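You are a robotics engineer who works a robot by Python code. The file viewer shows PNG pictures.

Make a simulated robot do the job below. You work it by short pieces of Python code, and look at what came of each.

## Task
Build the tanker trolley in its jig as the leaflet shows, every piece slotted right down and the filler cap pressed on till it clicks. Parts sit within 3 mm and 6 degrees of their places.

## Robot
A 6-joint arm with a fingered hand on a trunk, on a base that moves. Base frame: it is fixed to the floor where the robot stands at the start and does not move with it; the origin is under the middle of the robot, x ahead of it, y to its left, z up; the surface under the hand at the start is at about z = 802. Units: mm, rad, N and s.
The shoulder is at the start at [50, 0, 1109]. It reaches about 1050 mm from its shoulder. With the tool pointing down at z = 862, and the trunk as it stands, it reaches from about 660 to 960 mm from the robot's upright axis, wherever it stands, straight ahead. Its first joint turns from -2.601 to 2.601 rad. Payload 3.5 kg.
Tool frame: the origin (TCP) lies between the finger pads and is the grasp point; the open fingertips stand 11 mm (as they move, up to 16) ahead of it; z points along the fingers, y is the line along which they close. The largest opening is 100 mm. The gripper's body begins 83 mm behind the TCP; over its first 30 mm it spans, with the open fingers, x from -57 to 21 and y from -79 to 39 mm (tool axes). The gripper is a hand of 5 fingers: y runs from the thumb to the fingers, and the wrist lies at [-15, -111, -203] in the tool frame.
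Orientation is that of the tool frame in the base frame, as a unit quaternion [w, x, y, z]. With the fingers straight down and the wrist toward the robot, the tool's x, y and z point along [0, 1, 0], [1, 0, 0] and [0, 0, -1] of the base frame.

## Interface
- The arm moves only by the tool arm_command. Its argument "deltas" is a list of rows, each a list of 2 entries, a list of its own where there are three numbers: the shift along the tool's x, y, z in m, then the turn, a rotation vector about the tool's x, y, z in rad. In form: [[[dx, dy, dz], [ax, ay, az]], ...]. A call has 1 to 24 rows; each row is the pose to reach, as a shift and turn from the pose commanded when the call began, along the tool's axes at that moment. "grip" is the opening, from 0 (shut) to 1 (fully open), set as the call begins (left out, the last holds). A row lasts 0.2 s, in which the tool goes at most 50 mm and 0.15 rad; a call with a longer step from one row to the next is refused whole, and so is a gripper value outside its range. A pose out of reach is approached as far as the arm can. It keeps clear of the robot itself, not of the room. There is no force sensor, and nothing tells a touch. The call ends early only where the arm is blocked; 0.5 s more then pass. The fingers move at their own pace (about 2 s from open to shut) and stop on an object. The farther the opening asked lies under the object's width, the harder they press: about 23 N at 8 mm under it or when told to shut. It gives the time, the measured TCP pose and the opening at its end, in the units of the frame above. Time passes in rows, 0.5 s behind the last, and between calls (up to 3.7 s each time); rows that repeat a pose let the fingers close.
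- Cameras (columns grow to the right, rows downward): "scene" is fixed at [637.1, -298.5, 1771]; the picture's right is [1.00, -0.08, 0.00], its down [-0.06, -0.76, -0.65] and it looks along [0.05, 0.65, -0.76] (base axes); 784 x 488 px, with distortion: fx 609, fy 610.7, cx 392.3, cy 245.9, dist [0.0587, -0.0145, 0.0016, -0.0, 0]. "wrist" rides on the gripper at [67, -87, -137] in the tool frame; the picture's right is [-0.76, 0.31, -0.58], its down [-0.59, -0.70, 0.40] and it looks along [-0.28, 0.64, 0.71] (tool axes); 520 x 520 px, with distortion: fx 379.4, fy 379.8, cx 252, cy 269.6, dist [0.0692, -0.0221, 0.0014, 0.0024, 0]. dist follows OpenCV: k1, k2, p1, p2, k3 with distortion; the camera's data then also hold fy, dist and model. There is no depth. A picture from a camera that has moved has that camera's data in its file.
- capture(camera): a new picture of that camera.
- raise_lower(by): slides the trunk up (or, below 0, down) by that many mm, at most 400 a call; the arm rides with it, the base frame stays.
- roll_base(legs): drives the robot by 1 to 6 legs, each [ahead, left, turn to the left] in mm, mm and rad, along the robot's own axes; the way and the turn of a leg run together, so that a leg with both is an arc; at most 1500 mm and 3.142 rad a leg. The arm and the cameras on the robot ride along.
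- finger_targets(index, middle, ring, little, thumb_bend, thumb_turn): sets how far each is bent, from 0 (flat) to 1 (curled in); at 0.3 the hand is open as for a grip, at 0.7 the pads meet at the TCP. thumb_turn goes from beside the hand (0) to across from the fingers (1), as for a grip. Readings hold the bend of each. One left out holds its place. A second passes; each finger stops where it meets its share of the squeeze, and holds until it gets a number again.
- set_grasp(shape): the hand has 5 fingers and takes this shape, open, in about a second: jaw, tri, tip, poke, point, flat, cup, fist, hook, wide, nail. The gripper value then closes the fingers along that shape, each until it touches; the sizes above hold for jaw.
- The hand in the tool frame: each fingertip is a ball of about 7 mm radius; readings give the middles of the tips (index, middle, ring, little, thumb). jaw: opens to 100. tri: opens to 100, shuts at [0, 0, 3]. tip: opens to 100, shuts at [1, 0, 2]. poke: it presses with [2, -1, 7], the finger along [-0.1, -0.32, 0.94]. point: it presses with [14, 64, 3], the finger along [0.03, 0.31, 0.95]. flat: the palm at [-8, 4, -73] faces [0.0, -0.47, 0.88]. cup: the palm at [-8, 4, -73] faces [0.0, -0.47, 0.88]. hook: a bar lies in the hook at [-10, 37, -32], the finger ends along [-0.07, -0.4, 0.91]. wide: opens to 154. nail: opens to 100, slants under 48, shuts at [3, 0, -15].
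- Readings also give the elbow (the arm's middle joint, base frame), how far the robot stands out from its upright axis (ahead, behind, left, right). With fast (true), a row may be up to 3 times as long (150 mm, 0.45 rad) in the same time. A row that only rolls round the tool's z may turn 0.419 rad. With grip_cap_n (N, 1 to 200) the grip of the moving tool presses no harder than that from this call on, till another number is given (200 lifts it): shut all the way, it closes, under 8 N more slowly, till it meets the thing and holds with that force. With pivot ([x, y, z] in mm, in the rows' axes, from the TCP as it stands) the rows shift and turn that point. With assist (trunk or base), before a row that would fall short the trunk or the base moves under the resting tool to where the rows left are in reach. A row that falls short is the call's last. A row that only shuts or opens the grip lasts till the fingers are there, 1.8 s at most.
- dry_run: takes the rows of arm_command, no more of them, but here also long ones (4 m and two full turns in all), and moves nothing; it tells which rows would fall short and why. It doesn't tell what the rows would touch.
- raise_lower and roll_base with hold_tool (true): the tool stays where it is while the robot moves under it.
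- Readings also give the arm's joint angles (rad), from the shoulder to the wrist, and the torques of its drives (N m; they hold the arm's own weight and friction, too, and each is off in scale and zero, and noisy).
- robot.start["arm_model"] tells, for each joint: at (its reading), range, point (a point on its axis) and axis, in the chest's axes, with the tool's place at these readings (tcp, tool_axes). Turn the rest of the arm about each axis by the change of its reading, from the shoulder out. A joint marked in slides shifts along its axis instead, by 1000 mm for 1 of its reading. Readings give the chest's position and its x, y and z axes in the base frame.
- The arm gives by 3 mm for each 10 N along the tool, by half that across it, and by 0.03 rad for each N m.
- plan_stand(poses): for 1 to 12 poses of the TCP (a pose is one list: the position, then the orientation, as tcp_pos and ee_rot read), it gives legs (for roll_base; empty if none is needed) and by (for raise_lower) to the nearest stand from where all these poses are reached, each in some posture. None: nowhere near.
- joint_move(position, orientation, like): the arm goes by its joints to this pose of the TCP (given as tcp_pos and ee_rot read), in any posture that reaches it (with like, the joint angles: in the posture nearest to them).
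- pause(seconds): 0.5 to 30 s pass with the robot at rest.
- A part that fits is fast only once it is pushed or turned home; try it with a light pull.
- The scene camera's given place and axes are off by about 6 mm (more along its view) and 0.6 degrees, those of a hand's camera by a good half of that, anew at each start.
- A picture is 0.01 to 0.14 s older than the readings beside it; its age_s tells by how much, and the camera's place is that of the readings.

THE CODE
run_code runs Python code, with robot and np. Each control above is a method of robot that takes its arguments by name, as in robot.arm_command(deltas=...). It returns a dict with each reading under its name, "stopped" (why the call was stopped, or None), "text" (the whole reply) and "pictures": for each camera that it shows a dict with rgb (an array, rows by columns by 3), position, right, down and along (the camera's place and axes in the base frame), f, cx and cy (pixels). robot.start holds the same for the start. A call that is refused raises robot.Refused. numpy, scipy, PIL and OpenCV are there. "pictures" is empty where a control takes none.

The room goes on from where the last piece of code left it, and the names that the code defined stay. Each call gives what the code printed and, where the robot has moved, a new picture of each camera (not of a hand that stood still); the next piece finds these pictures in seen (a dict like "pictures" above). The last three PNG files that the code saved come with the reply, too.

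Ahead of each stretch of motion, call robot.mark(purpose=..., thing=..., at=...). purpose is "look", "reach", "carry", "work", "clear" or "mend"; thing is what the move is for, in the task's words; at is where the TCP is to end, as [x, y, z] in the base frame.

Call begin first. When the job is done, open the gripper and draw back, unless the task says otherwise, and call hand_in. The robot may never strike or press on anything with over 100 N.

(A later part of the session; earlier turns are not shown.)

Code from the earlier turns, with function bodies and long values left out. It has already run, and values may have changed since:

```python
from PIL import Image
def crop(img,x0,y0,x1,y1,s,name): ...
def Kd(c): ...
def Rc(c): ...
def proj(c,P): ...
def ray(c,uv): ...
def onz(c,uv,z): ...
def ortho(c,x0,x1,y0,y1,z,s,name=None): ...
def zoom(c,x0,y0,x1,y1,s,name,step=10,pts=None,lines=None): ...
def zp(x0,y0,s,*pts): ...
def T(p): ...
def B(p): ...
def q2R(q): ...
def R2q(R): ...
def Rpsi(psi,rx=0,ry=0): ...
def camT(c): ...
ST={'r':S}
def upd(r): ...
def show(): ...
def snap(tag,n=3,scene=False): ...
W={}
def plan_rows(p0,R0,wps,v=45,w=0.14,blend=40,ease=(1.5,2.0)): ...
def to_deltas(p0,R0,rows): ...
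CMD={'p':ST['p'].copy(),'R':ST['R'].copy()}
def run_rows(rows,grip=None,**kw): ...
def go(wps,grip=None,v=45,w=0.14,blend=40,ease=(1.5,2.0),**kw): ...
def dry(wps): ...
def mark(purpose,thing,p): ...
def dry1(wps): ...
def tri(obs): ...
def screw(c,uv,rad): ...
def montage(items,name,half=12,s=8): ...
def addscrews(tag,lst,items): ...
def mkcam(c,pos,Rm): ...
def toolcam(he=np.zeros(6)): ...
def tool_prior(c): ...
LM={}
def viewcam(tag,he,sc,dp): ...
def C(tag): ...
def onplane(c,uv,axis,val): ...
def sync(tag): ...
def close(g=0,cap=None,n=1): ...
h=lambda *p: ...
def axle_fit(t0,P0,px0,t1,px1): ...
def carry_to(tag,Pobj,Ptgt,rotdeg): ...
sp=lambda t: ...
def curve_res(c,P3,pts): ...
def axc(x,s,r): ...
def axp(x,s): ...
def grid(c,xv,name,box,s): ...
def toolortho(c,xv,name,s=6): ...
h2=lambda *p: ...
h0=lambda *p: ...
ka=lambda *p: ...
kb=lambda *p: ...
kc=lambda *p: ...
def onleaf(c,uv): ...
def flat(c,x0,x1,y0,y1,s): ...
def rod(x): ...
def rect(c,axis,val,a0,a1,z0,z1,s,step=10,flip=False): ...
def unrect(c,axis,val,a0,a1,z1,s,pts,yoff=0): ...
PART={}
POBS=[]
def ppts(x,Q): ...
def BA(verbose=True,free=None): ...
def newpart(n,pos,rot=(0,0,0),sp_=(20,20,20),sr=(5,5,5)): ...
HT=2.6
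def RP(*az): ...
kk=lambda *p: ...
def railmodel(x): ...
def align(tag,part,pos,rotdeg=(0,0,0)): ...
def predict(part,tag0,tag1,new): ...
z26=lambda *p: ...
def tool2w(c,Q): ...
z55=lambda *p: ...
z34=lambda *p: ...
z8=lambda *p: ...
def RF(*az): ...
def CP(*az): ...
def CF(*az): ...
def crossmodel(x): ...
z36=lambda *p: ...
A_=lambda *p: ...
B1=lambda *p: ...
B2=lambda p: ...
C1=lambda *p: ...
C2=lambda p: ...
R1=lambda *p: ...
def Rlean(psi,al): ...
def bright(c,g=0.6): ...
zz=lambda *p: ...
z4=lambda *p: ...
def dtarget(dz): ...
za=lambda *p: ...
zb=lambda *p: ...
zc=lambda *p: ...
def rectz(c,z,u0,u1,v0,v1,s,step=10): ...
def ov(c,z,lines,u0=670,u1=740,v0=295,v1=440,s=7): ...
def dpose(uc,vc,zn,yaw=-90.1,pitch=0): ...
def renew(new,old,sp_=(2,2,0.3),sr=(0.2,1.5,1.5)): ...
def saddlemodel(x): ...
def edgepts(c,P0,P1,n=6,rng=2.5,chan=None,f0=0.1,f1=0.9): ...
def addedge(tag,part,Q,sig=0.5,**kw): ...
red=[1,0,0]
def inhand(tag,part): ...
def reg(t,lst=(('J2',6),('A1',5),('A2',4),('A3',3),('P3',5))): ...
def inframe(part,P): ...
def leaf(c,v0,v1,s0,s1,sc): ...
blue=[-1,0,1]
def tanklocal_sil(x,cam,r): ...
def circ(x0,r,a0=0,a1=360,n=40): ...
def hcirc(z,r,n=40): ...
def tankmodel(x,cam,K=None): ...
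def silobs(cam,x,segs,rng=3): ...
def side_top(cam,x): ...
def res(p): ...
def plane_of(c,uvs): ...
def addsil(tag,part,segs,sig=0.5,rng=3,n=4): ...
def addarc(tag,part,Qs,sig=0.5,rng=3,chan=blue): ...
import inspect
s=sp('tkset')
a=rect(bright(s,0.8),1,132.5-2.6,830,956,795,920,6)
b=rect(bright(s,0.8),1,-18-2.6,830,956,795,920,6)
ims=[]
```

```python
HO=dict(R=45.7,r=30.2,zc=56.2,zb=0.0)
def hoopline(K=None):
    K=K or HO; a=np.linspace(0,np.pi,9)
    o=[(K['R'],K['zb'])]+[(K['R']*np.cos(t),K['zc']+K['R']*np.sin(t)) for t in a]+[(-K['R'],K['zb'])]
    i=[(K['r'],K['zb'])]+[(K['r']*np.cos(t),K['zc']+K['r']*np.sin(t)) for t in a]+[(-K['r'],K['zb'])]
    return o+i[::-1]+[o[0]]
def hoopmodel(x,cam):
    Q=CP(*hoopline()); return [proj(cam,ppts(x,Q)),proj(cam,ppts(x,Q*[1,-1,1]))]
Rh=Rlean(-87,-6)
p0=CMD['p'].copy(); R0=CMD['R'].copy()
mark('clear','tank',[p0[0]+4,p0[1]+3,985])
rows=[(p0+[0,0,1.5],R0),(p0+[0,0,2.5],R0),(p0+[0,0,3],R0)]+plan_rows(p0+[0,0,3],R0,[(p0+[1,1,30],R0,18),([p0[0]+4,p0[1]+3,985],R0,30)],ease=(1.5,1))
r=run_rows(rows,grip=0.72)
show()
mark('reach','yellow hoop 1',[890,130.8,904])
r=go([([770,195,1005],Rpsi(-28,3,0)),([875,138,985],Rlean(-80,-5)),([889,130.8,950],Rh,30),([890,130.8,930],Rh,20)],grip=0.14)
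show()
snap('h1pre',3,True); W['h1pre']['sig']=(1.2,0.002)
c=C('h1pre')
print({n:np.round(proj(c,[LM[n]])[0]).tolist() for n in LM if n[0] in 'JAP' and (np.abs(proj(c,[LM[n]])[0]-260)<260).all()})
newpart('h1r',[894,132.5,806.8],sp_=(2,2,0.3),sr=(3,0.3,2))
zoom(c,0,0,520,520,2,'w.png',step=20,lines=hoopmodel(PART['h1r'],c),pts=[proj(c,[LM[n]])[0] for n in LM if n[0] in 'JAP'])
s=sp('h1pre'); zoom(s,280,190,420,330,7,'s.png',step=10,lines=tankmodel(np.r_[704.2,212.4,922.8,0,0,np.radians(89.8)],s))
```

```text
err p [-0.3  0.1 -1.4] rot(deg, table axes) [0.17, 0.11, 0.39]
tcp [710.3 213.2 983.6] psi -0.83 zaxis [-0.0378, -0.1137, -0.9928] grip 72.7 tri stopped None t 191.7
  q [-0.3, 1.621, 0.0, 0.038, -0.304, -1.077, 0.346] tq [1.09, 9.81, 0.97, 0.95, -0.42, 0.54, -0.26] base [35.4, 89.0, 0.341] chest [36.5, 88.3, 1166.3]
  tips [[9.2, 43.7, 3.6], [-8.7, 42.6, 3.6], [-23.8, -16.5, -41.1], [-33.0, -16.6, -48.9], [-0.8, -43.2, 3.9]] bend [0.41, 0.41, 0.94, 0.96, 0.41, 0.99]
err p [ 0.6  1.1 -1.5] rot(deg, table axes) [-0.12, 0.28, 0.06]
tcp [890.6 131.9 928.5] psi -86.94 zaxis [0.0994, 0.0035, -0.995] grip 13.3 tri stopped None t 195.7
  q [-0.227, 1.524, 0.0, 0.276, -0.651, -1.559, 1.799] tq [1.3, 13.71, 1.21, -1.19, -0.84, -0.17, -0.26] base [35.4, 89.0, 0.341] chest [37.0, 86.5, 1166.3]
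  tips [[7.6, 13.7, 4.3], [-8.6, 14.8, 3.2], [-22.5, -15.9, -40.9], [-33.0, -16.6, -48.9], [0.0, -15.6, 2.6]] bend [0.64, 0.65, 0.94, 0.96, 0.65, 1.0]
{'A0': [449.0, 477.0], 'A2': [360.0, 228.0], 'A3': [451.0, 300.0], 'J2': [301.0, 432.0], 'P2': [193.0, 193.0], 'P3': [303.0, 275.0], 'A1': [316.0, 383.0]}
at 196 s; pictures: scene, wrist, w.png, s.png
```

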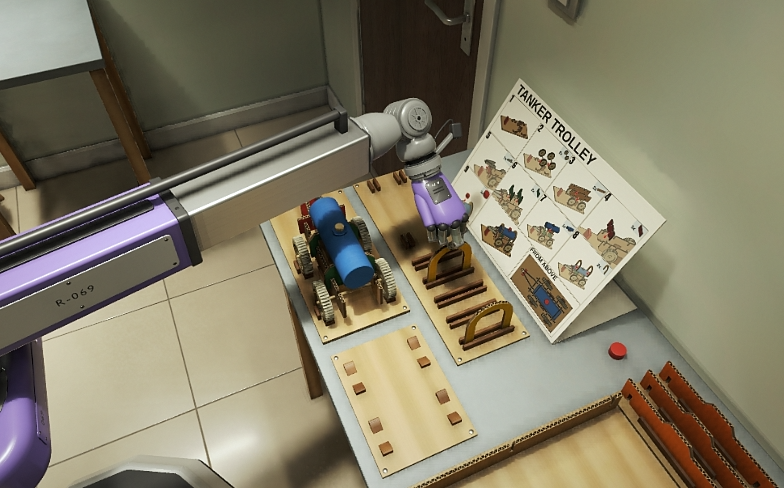

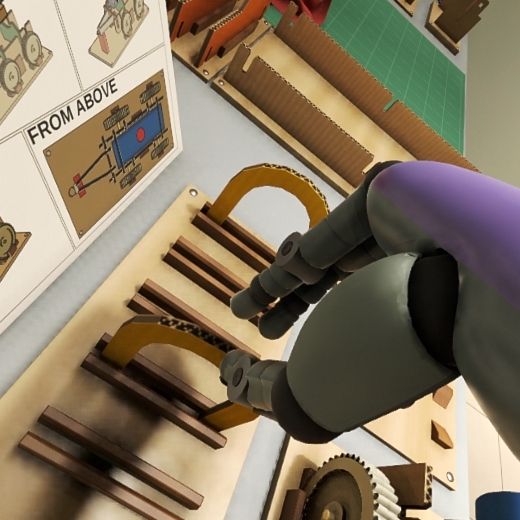

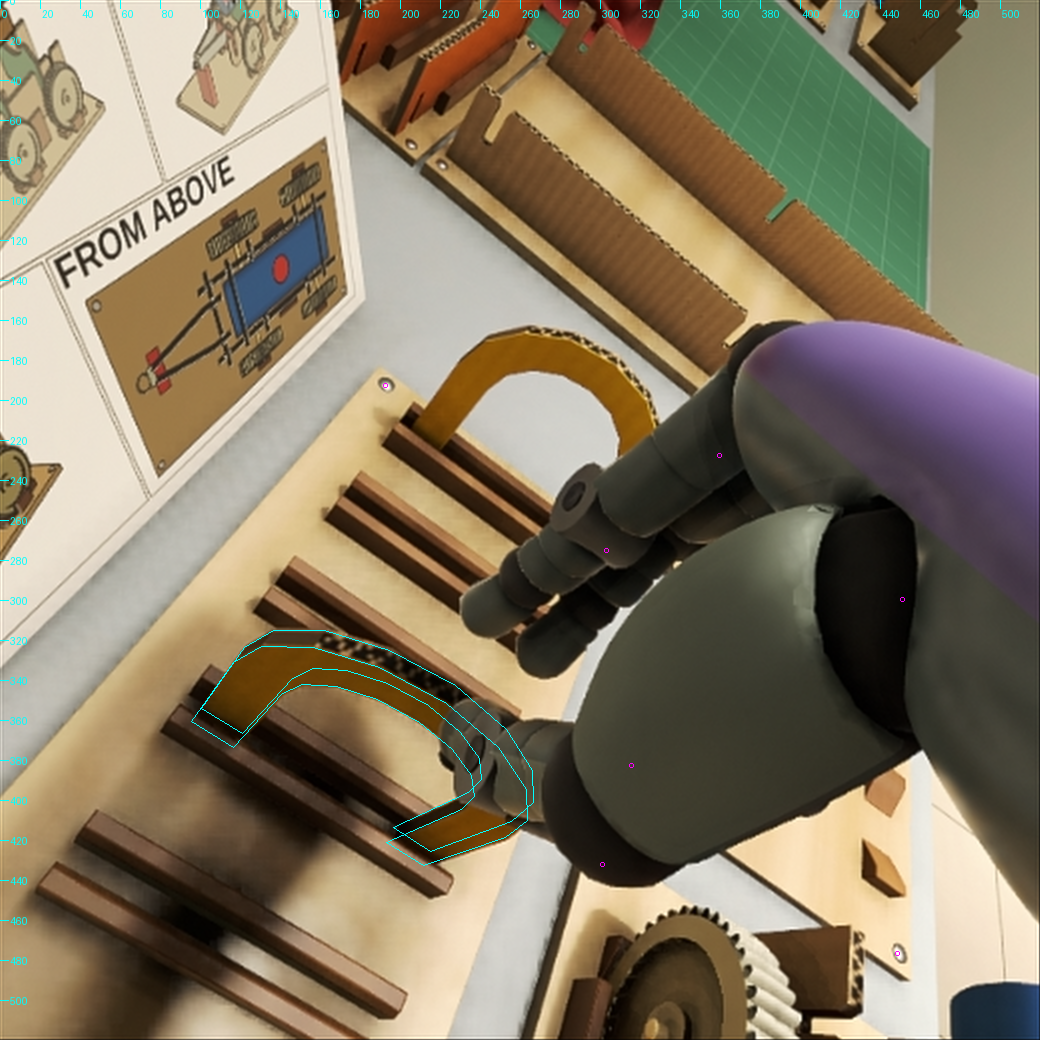

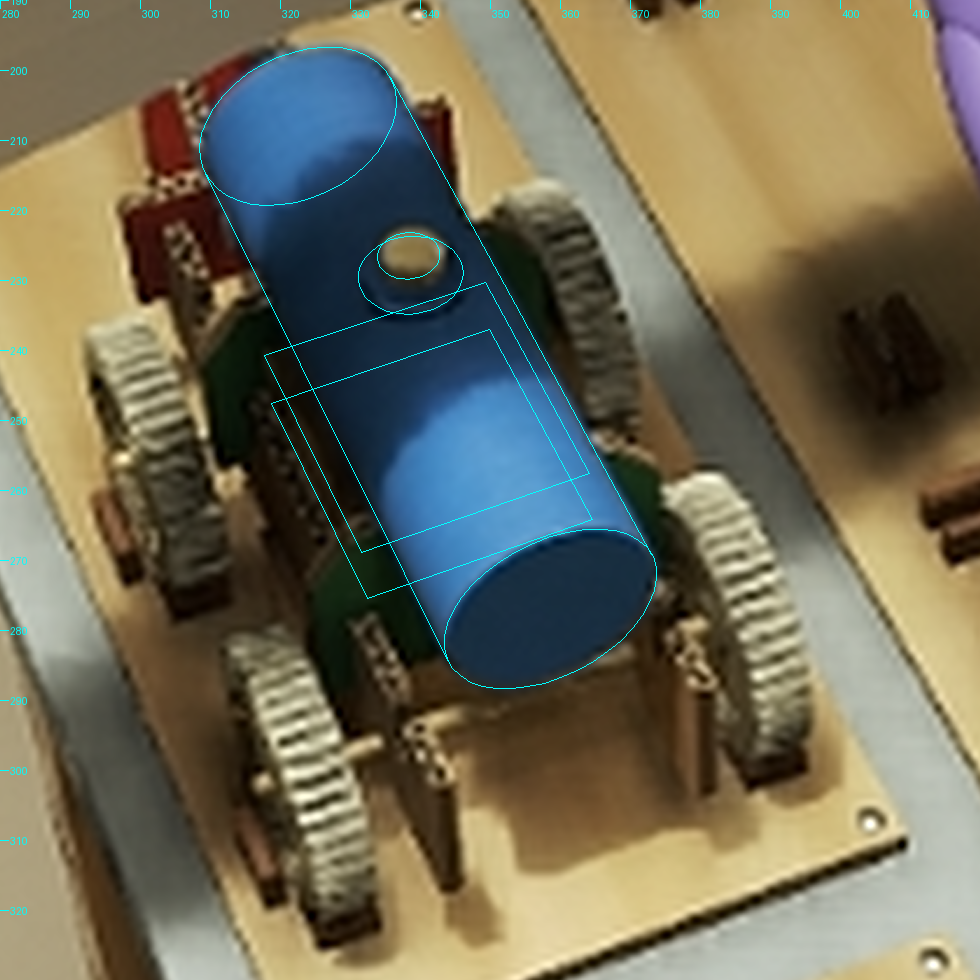

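```python
c=reg('h1pre',[('P2',4),('A0',4)]); print(c['tp'],ST['p']-c['tp'])
a=rect(bright(c,0.6),1,132.5+2.6,830,956,795,920,6); b=rect(bright(c,0.7),1,-18+2.6,830,956,795,920,6)
Image.fromarray(np.hstack([a,b])).save('s.png')
newpart('h2r',[893,-18,806.8],sp_=(2,2,0.3),sr=(3,0.3,2))
zoom(bright(c,0.6),70,300,280,450,6,'w.png',step=10,lines=hoopmodel(PART['h1r'],c))
zoom(bright(c,0.7),180,150,340,250,8,'w2.png',step=10,lines=hoopmodel(PART['h2r'],c))
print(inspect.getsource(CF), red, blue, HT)
```

```text
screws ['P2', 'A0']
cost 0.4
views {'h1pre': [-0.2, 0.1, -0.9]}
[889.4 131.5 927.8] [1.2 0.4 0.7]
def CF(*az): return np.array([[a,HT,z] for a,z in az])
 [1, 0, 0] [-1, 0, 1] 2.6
at 196 s; pictures: s.png, w.png, w2.png
```

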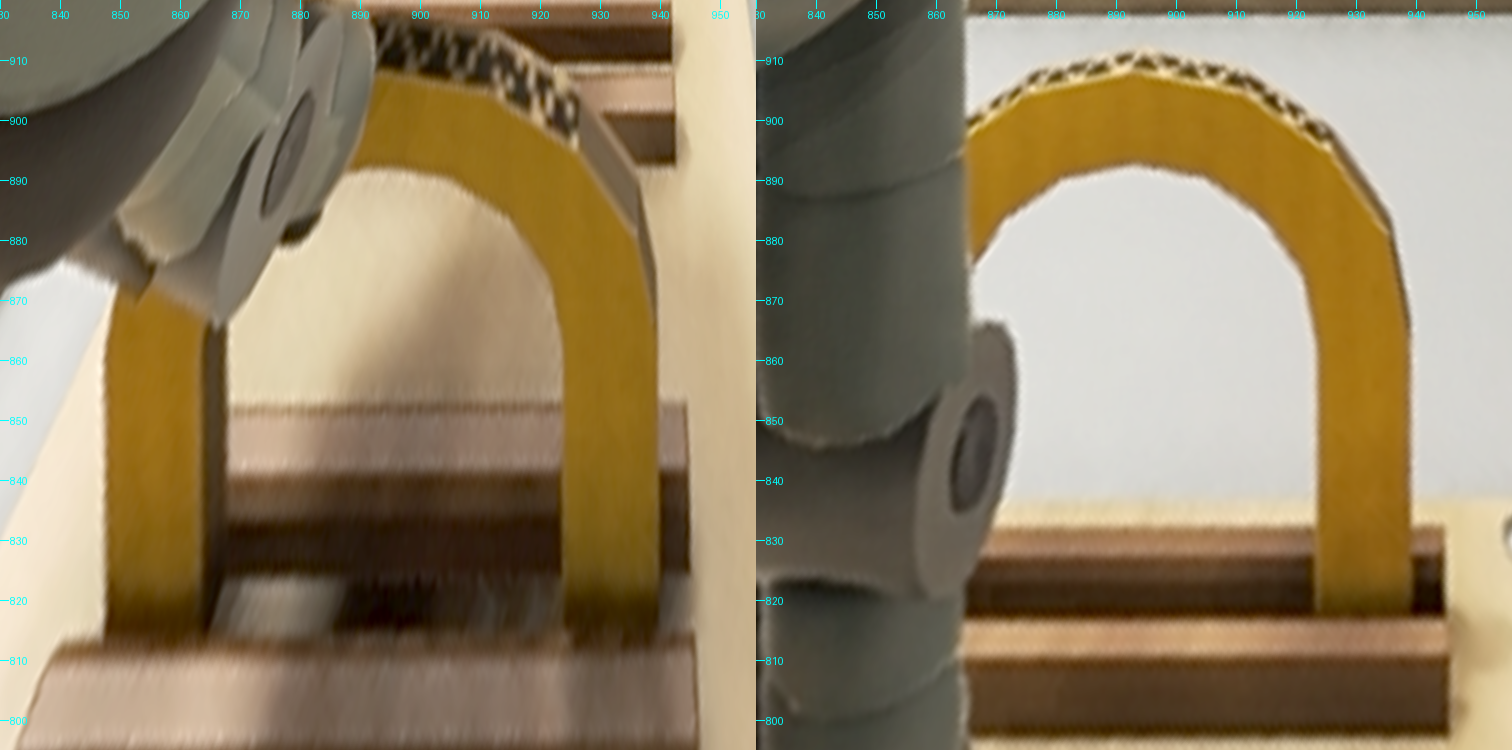

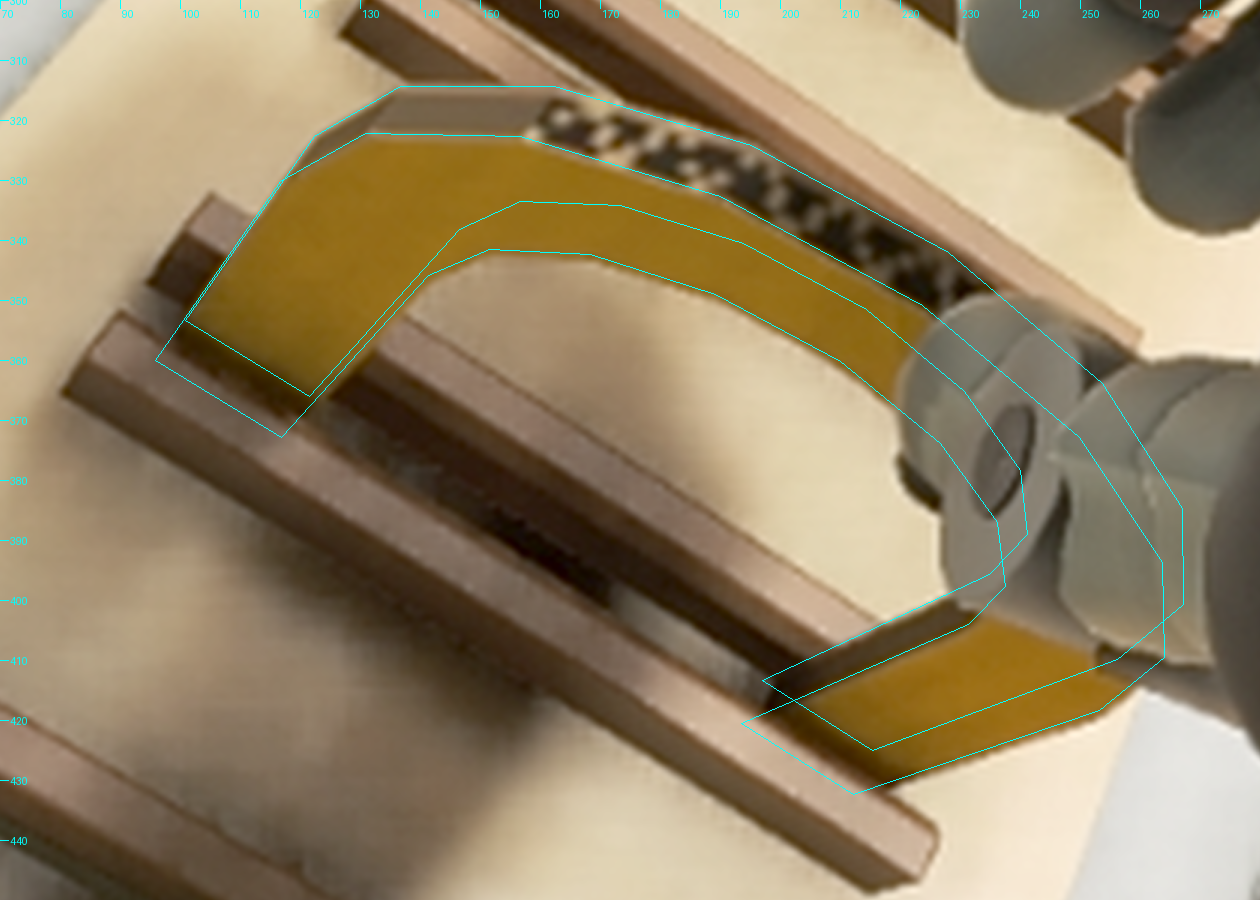

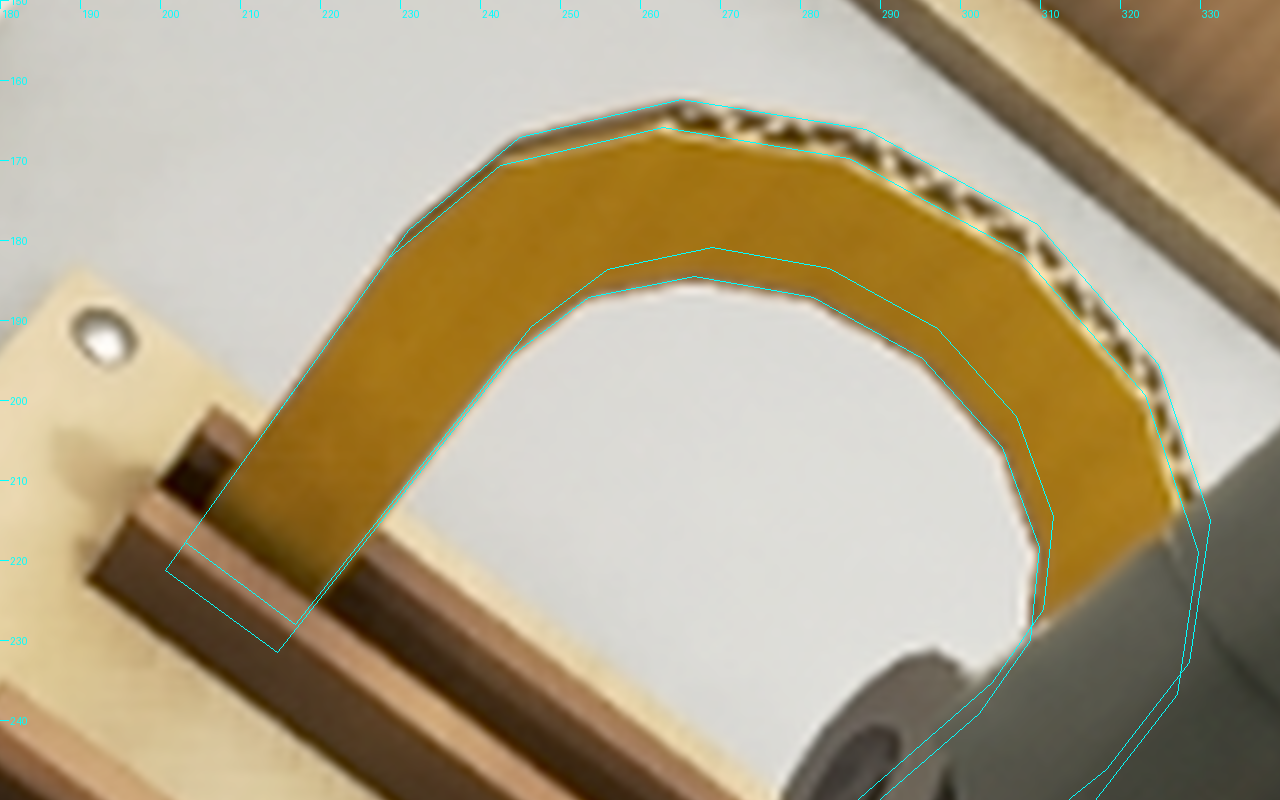

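```python
HO.update(zc=56.0,r=30.1)
d=np.array([889.3,130.9,904.0])-c['tp']; print(d)
p=CMD['p']+d
r=go([(p,Rh,10)],ease=(1,2))
r=close(0,9,5); show()
snap('h1grip',3,True); W['h1grip']['sig']=(1.2,0.002)
c=reg('h1grip',[('P2',4),('A0',4)]); print(c['tp'],ST['p']-c['tp'])
newpart('h1g',[893.5,132.7,806.8],sp_=(2,2,0.5),sr=(4,1,4))
zoom(bright(c,0.6),70,260,330,460,5,'w.png',step=10,lines=hoopmodel(PART['h1g'],c))
s=sp('h1grip'); zoom(s,405,215,495,300,11,'s.png',step=10,lines=hoopmodel(PART['h1g'],s))
```

```text
[ -0.1  -0.6 -23.8]
err p [ 1.   0.5 -2.4] rot(deg, table axes) [-0.12, 0.28, 0.06]
err p [ 0.9  0.6 -2.1] rot(deg, table axes) [-0.12, 0.28, 0.06]
tcp [890.8 130.8 904.1] psi -86.94 zaxis [0.0994, 0.0035, -0.995] grip 3.7 tri stopped None t 198.8
  q [-0.227, 1.492, 0.0, 0.278, -0.651, -1.534, 1.819] tq [1.28, 13.54, 1.24, -1.82, -0.84, -0.14, -0.26] base [35.4, 89.0, 0.341] chest [37.0, 86.5, 1166.3]
  tips [[9.2, 8.8, 1.9], [-9.0, 6.8, 4.0], [-23.5, -19.0, -52.5], [-30.9, -17.7, -60.9], [-0.3, -8.2, 3.9]] bend [0.7, 0.69, 1.0, 1.0, 0.7, 1.0]
screws ['P2', 'A0']
cost 0.9
views {'h1grip': [-1.0, -0.3, -0.9]}
[889.  130.7 903.5] [1.7 0.1 0.6]
at 199 s; pictures: scene, wrist, w.png, s.png
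```

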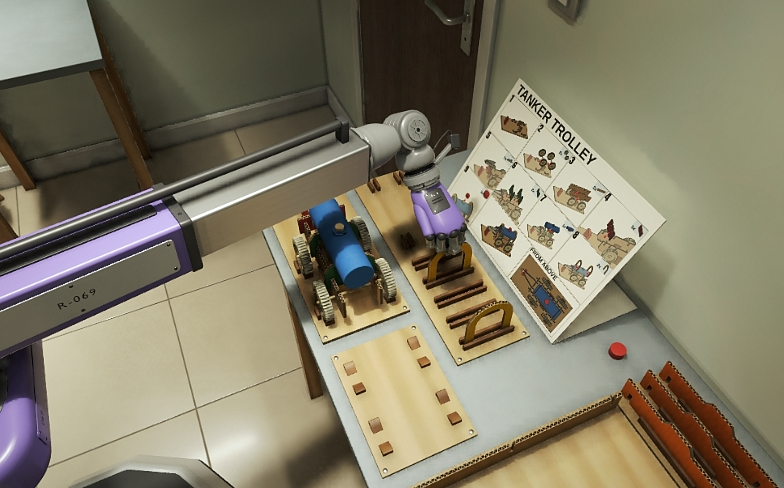

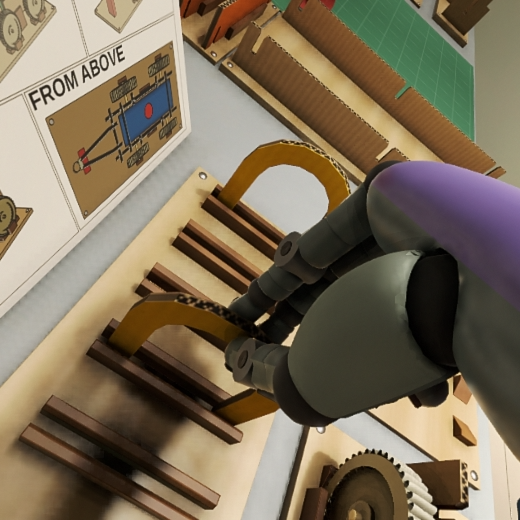

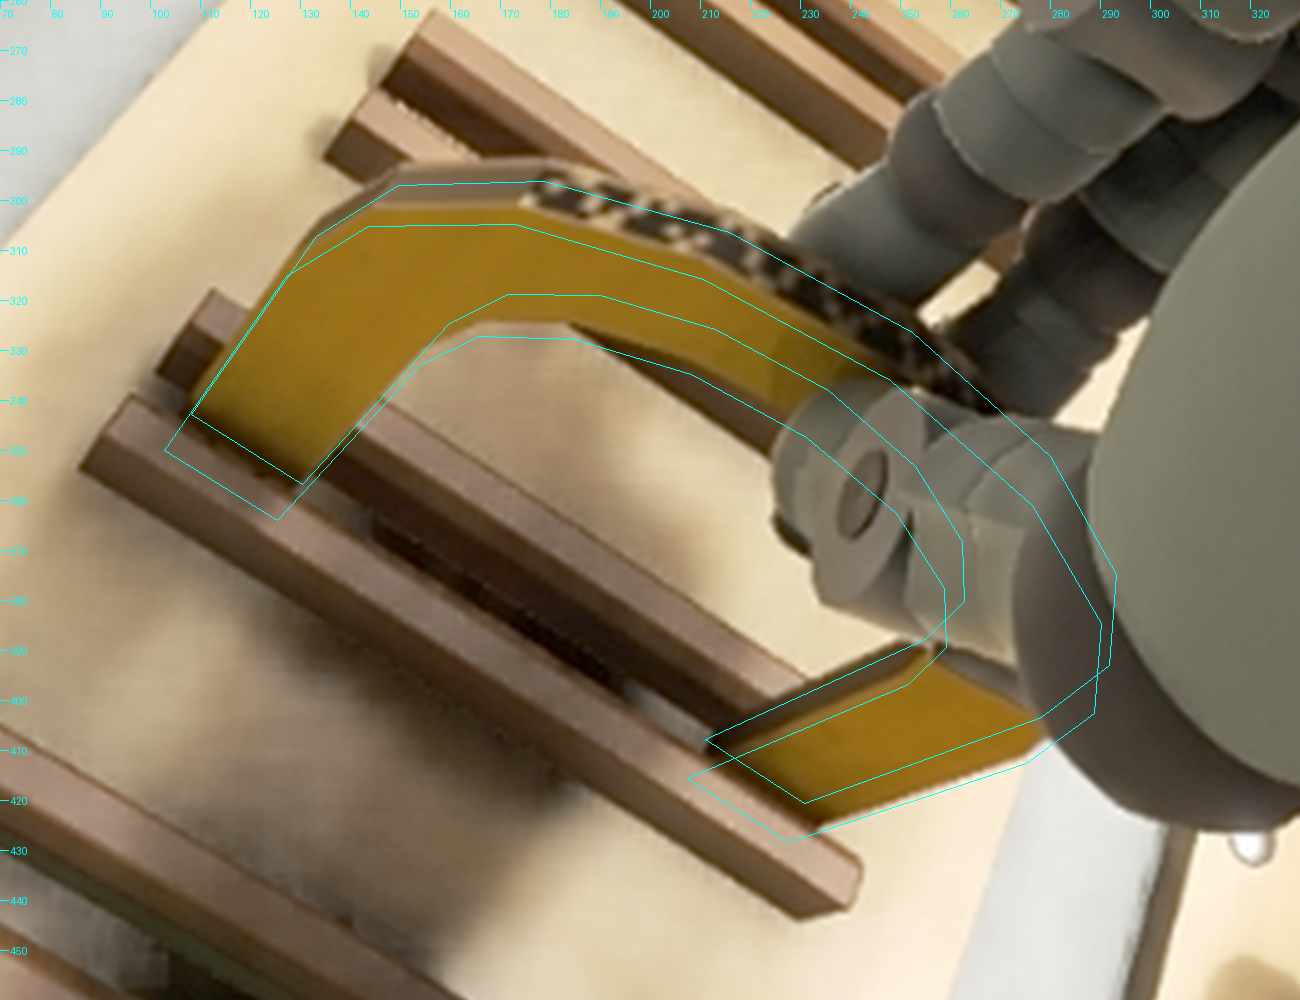

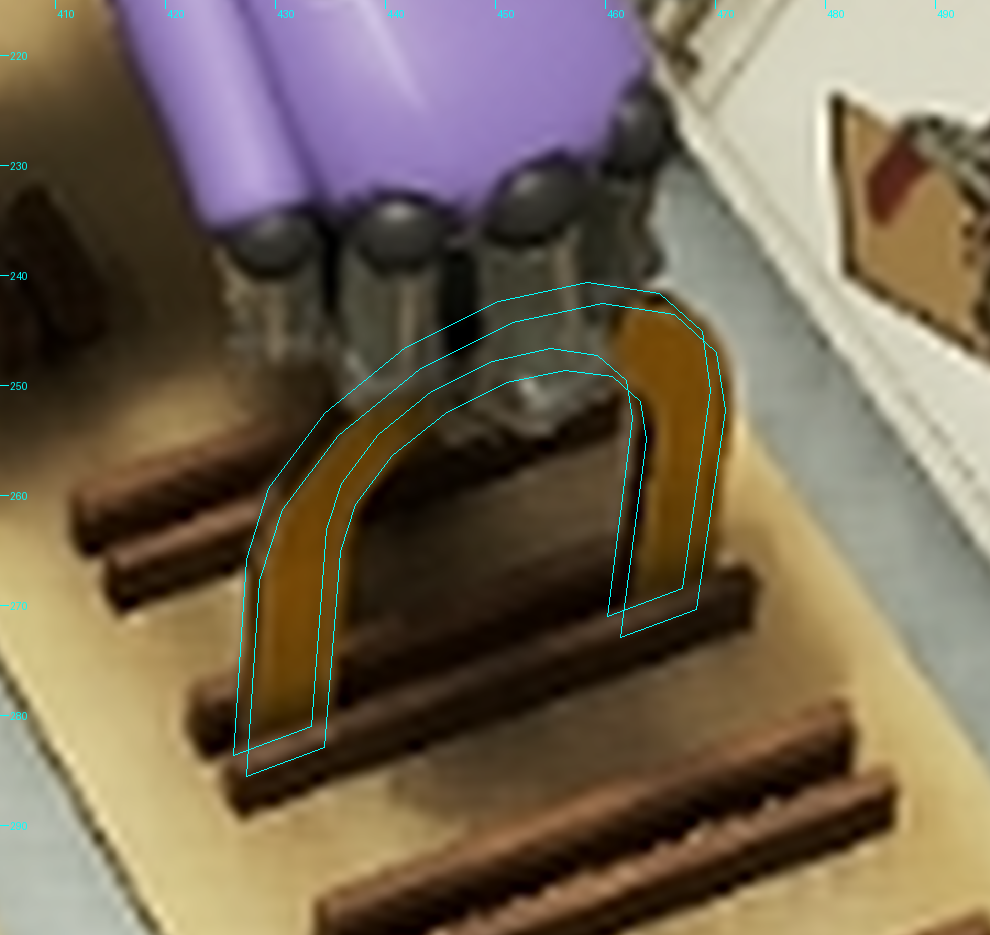

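```python
def hoopsegs(view):
    R,r,zc=HO['R'],HO['r'],HO['zc']; a=np.linspace(0,np.pi,9)
    o=[(R*np.cos(t),zc+R*np.sin(t)) for t in a]; i=[(r*np.cos(t),zc+r*np.sin(t)) for t in a]
    return o,i
def fithoop(tag,part,wsegs,ssegs,rngs=(4,2),sc=True,verbose=False):
    import io,contextlib
    for k,rg in enumerate(rngs):
        POBS[:]=[o for o in POBS if o[1]!=part]
        buf=io.StringIO()
        with contextlib.redirect_stdout(buf):
            for Q,ch in wsegs: addedge(tag,part,Q,chan=ch,n=4,rng=rg)
            for Q,ch in ssegs: addedge('S:'+tag,part,Q,chan=ch,n=4,rng=min(rg,2.0 if k==0 else 1.2),sig=0.35)
        BA(free=[part],verbose=(k==len(rngs)-1))
YB=[1,0,-1]; LUM=[0.33,0.34,0.33]
o,i=hoopsegs(0); R_,r_,zc_=HO['R'],HO['r'],HO['zc']
ws=[(CF((r_,28),(r_,zc_)),LUM),(CF(i[1],i[2]),LUM),(CF(o[1],o[2]),YB),(CP(o[1],o[2]),LUM),(CF((R_,28),(R_,zc_)),LUM),(CF((-R_,20),(-R_,55)),LUM),(CP((-r_,35),(-r_,55)),LUM),(CF((-r_,25),(-r_,55)),YB)]
ss=[(CP((R_,25),(R_,zc_)),LUM),(CP((-r_,25),(-r_,zc_)),YB)]
PART['h1g'][:3]+=[0,-0.7,0]; PART['h1g'][3]=np.radians(0.8)
fithoop('h1grip','h1g',ws,ss); print(inhand('h1grip','h1g'))
p0=CMD['p'].copy()
mark('carry','yellow hoop 1',[700,290.3,966])
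r=go([(p0+[0,0,16],Rh,7),(p0+[-3,3,90],Rh,35),([835,180,1064],Rh,40),([735,268,1070],Rh,40),([700.5,289.7,1066],Rh,25),([700.5,289.7,1044],Rh,14)],ease=(1,2))
show()
snap('h1over',3,True); W['h1over']['sig']=(1.2,0.002)
c=C('h1over')
print({n:np.round(proj(c,[LM[n]])[0]).tolist() for n in LM if n[0] in 'JAP' and (np.abs(proj(c,[LM[n]])[0]-260)<260).all()})
predict('h1g','h1grip','h1over','h1o'); print(PART['h1o'][:3])
zoom(bright(c,0.7),0,0,520,520,2,'w.png',step=20,lines=hoopmodel(PART['h1o'],c),pts=[proj(c,[LM[n]])[0] for n in LM if n[0] in 'JAP'])
s=sp('h1over'); zoom(s,270,130,390,260,8,'s.png',step=10,lines=hoopmodel(PART['h1o'],s))
```

```text
S:h1grip h1g [0.2, -0.1, 0.1, 0.0]
S:h1grip h1g [-0.1, 0.2, 0.1, 0.0]
h1grip h1g [0.7, 0.3, 0.3, 0.4]
h1grip h1g [0.5, 0.5, 0.5, 1.3]
h1grip h1g [-0.3, -0.3, -0.2, -0.3]
h1grip h1g [0.8, -0.3, -1.1, -0.8]
h1grip h1g [-0.2, -0.2, -0.1, -0.1]
h1grip h1g [0.1, 0.1, 0.4, 0.4]
h1grip h1g [-0.7, -0.6, -0.5, 1.8]
h1grip h1g [-0.4, -0.3, -0.2, -0.1]
cost 18.9
views {}
h1g [894.6 132.7 806.9] [0.94, -0.2, -0.67] sd [0.4 0.6 0.5] [0.63, 0.5, 0.3]
(array([-3.9, -1.8, 96.7]), array([ 0.8,  5.4, -3.7]))
err p [0.1 0.3 1.5] rot(deg, table axes) [-0.02, 0.15, 0.07]
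tcp [ 700.6  290.  1045.5] psi -86.93 zaxis [0.1017, 0.0052, -0.9948] grip 3.6 tri stopped None t 202.2
  q [-0.543, 1.695, 0.0, 0.162, -0.641, -1.885, 1.951] tq [0.84, 11.04, 1.1, 2.17, -0.73, -0.24, -0.22] base [35.4, 89.0, 0.341] chest [36.0, 87.2, 1165.9]
  tips [[9.2, 8.8, 1.9], [-8.9, 6.4, 4.7], [-22.9, -19.5, -54.6], [-32.1, -16.9, -63.5], [0.7, -9.3, 2.9]] bend [0.7, 0.7, 1.0, 1.0, 0.7, 1.0]
{'A0': [271.0, 285.0], 'A2': [240.0, 137.0], 'A3': [312.0, 195.0], 'J2': [155.0, 235.0], 'J3': [262.0, 311.0], 'P2': [95.0, 91.0], 'P3': [180.0, 156.0], 'A1': [175.0, 215.0]}
[706.  292.4 948. ]
at 202 s; pictures: scene, wrist, w.png, s.png
```

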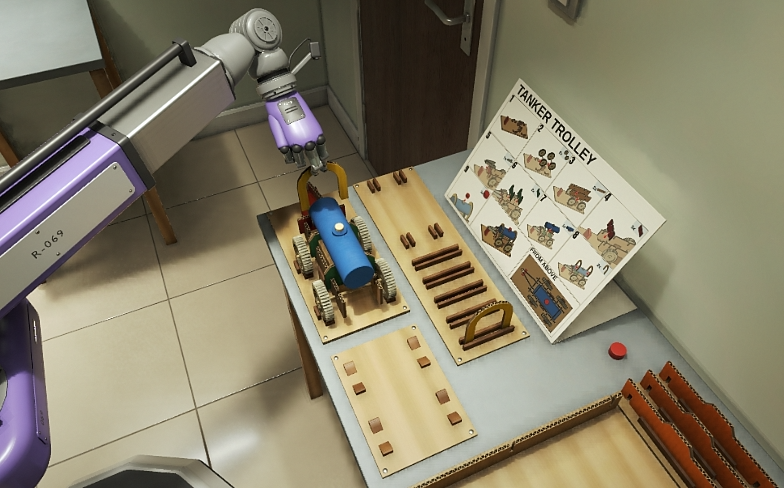

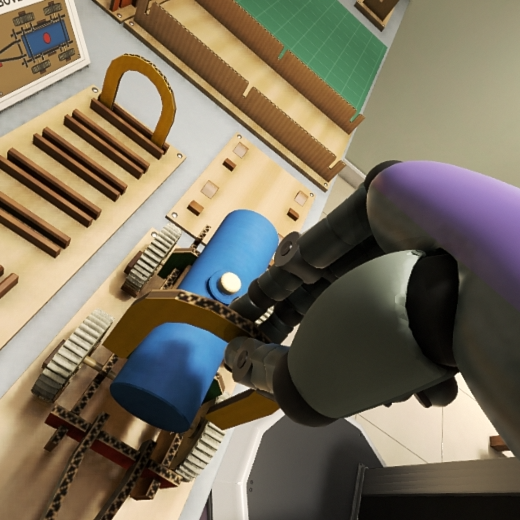

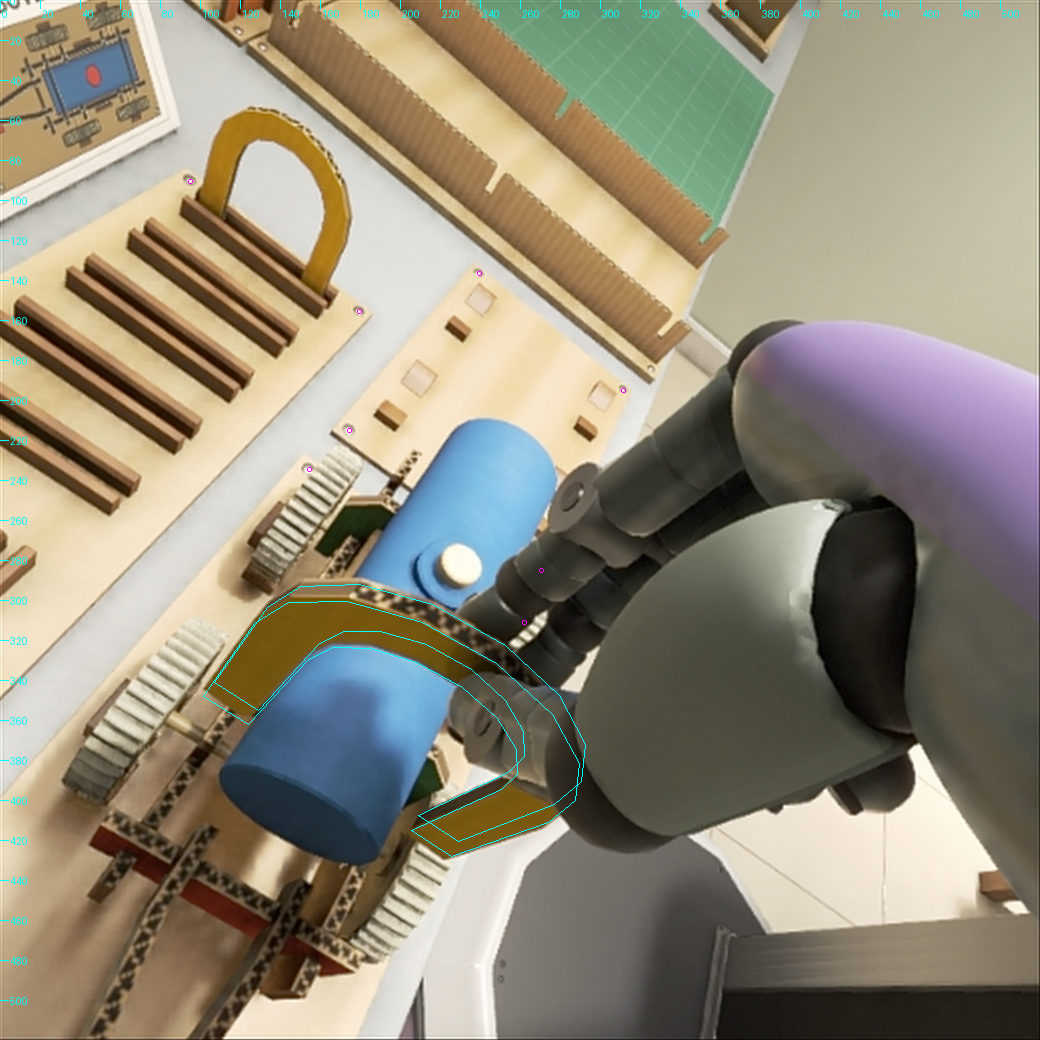

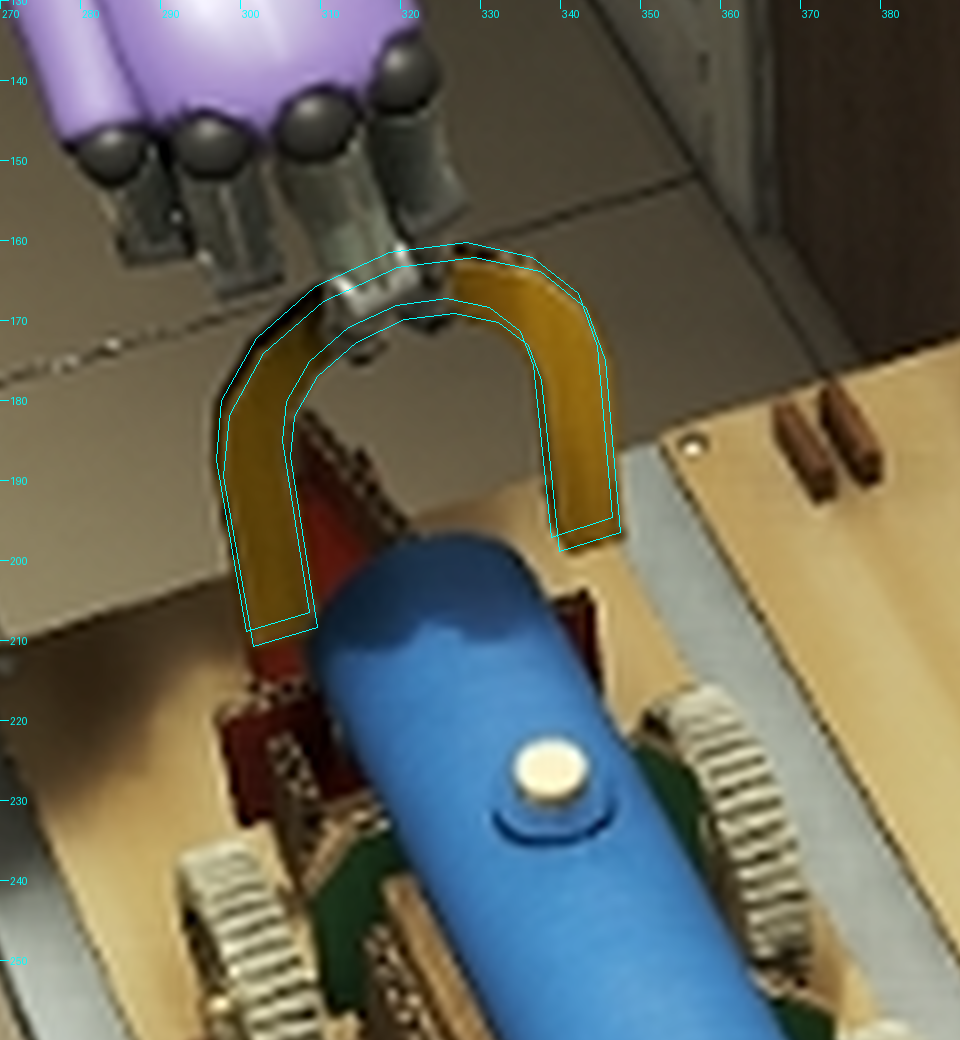

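```python
c=reg('h1over',[('J2',4),('A1',4),('A2',3),('A3',3),('P3',4),('P2',3)]); print(c['tp'],ST['p']-c['tp'])
predict('h1g','h1grip','h1over','h1o'); print(PART['h1o'][:3])
ws=[(CF((r_,3),(r_,zc_)),YB),(CF(i[1],i[2]),YB),(CF(i[2],i[3]),YB),(CF(o[1],o[2]),YB),(CF((R_,3),(R_,zc_)),LUM),(CF((-R_,3),(-R_,50)),YB),(CF((-r_,3),(-r_,50)),YB),(CF((r_,0),(R_,0)),LUM),(CF((-r_,0),(-R_,0)),LUM)]
ss=[(CP((R_,3),(R_,25)),LUM),(CP((R_,35),(R_,zc_)),YB),(CP((r_,3),(r_,zc_)),YB),(CP((-R_,20),(-R_,zc_)),YB),(CP((r_,0),(R_,0)),LUM),(CP(o[1],o[2]),YB),(CP(i[2],i[3]),YB)]
fithoop('h1over','h1o',ws,ss,rngs=(3,1.5)); print(inhand('h1over','h1o'))
print(ppts(PART['h1o'],[[-35.6,0,0],[35.6,0,0],[0,0,101.7]]))
zoom(bright(c,0.6),60,280,300,480,5,'w.png',step=10,lines=hoopmodel(PART['h1o'],c))
s=sp('h1over'); zoom(bright(s,0.7),285,150,360,245,11,'s.png',step=10,lines=hoopmodel(PART['h1o'],s))
a=rectz(bright(c,0.6),886,640,770,250,340,8); Image.fromarray(a).save('w2.png')
```

```text
screws ['J2', 'A1', 'A2', 'A3', 'P3', 'P2']
h1over {'A3': [0.0, 1.1], 'P3': [-0.7, 1.0]}
cost 11.2
views {'h1over': [-0.8, -0.2, -0.6]}
[ 699.3  290.  1044. ] [ 1.2 -0.   1.5]
[705.2 292.6 947.4]
S:h1over h1o [-0.0, -0.1, -0.0, 0.1]
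S:h1over h1o [-0.1, -0.1, -0.2, -0.2]
S:h1over h1o [0.4, 0.1, -0.2, -0.3]
S:h1over h1o [-0.2, 0.1, -0.0, -0.4]
S:h1over h1o [0.4, 0.3, 0.4, 0.3]
S:h1over h1o [-0.1, 0.2, 0.3, 0.3]
S:h1over h1o [-0.1, 0.1, 0.3, 0.7]
h1over h1o [0.8, 0.7, 0.7, 0.8]
h1over h1o [0.6, 0.4, 0.3, 0.4]
h1over h1o [0.2, -0.0, 0.1, 0.2]
h1over h1o [-0.6, -0.7, -0.9, -1.0]
h1over h1o [-0.4, -0.2, -0.0, 0.1]
h1over h1o [-0.5, -0.5, -0.1, 0.0]
h1over h1o [-0.5, -0.4, -0.2, 0.0]
h1over h1o [0.1, -1.0, -0.0, 0.2]
h1over h1o [0.3, 0.2, 0.2, 0.1]
cost 23.0
views {}
h1o [706.7 292.8 947.2] [1.24, -0.82, -2.96] sd [0.2 0.1 0.2] [0.12, 0.23, 0.14]
(array([-2.5, -2. , 97. ]), array([ 0.7,  5. , -5.9]))
[[ 671.1  294.6  946.7]
 [ 742.2  290.9  947.7]
 [ 705.2  290.6 1048.9]]
at 202 s; pictures: w.png, s.png, w2.png
```

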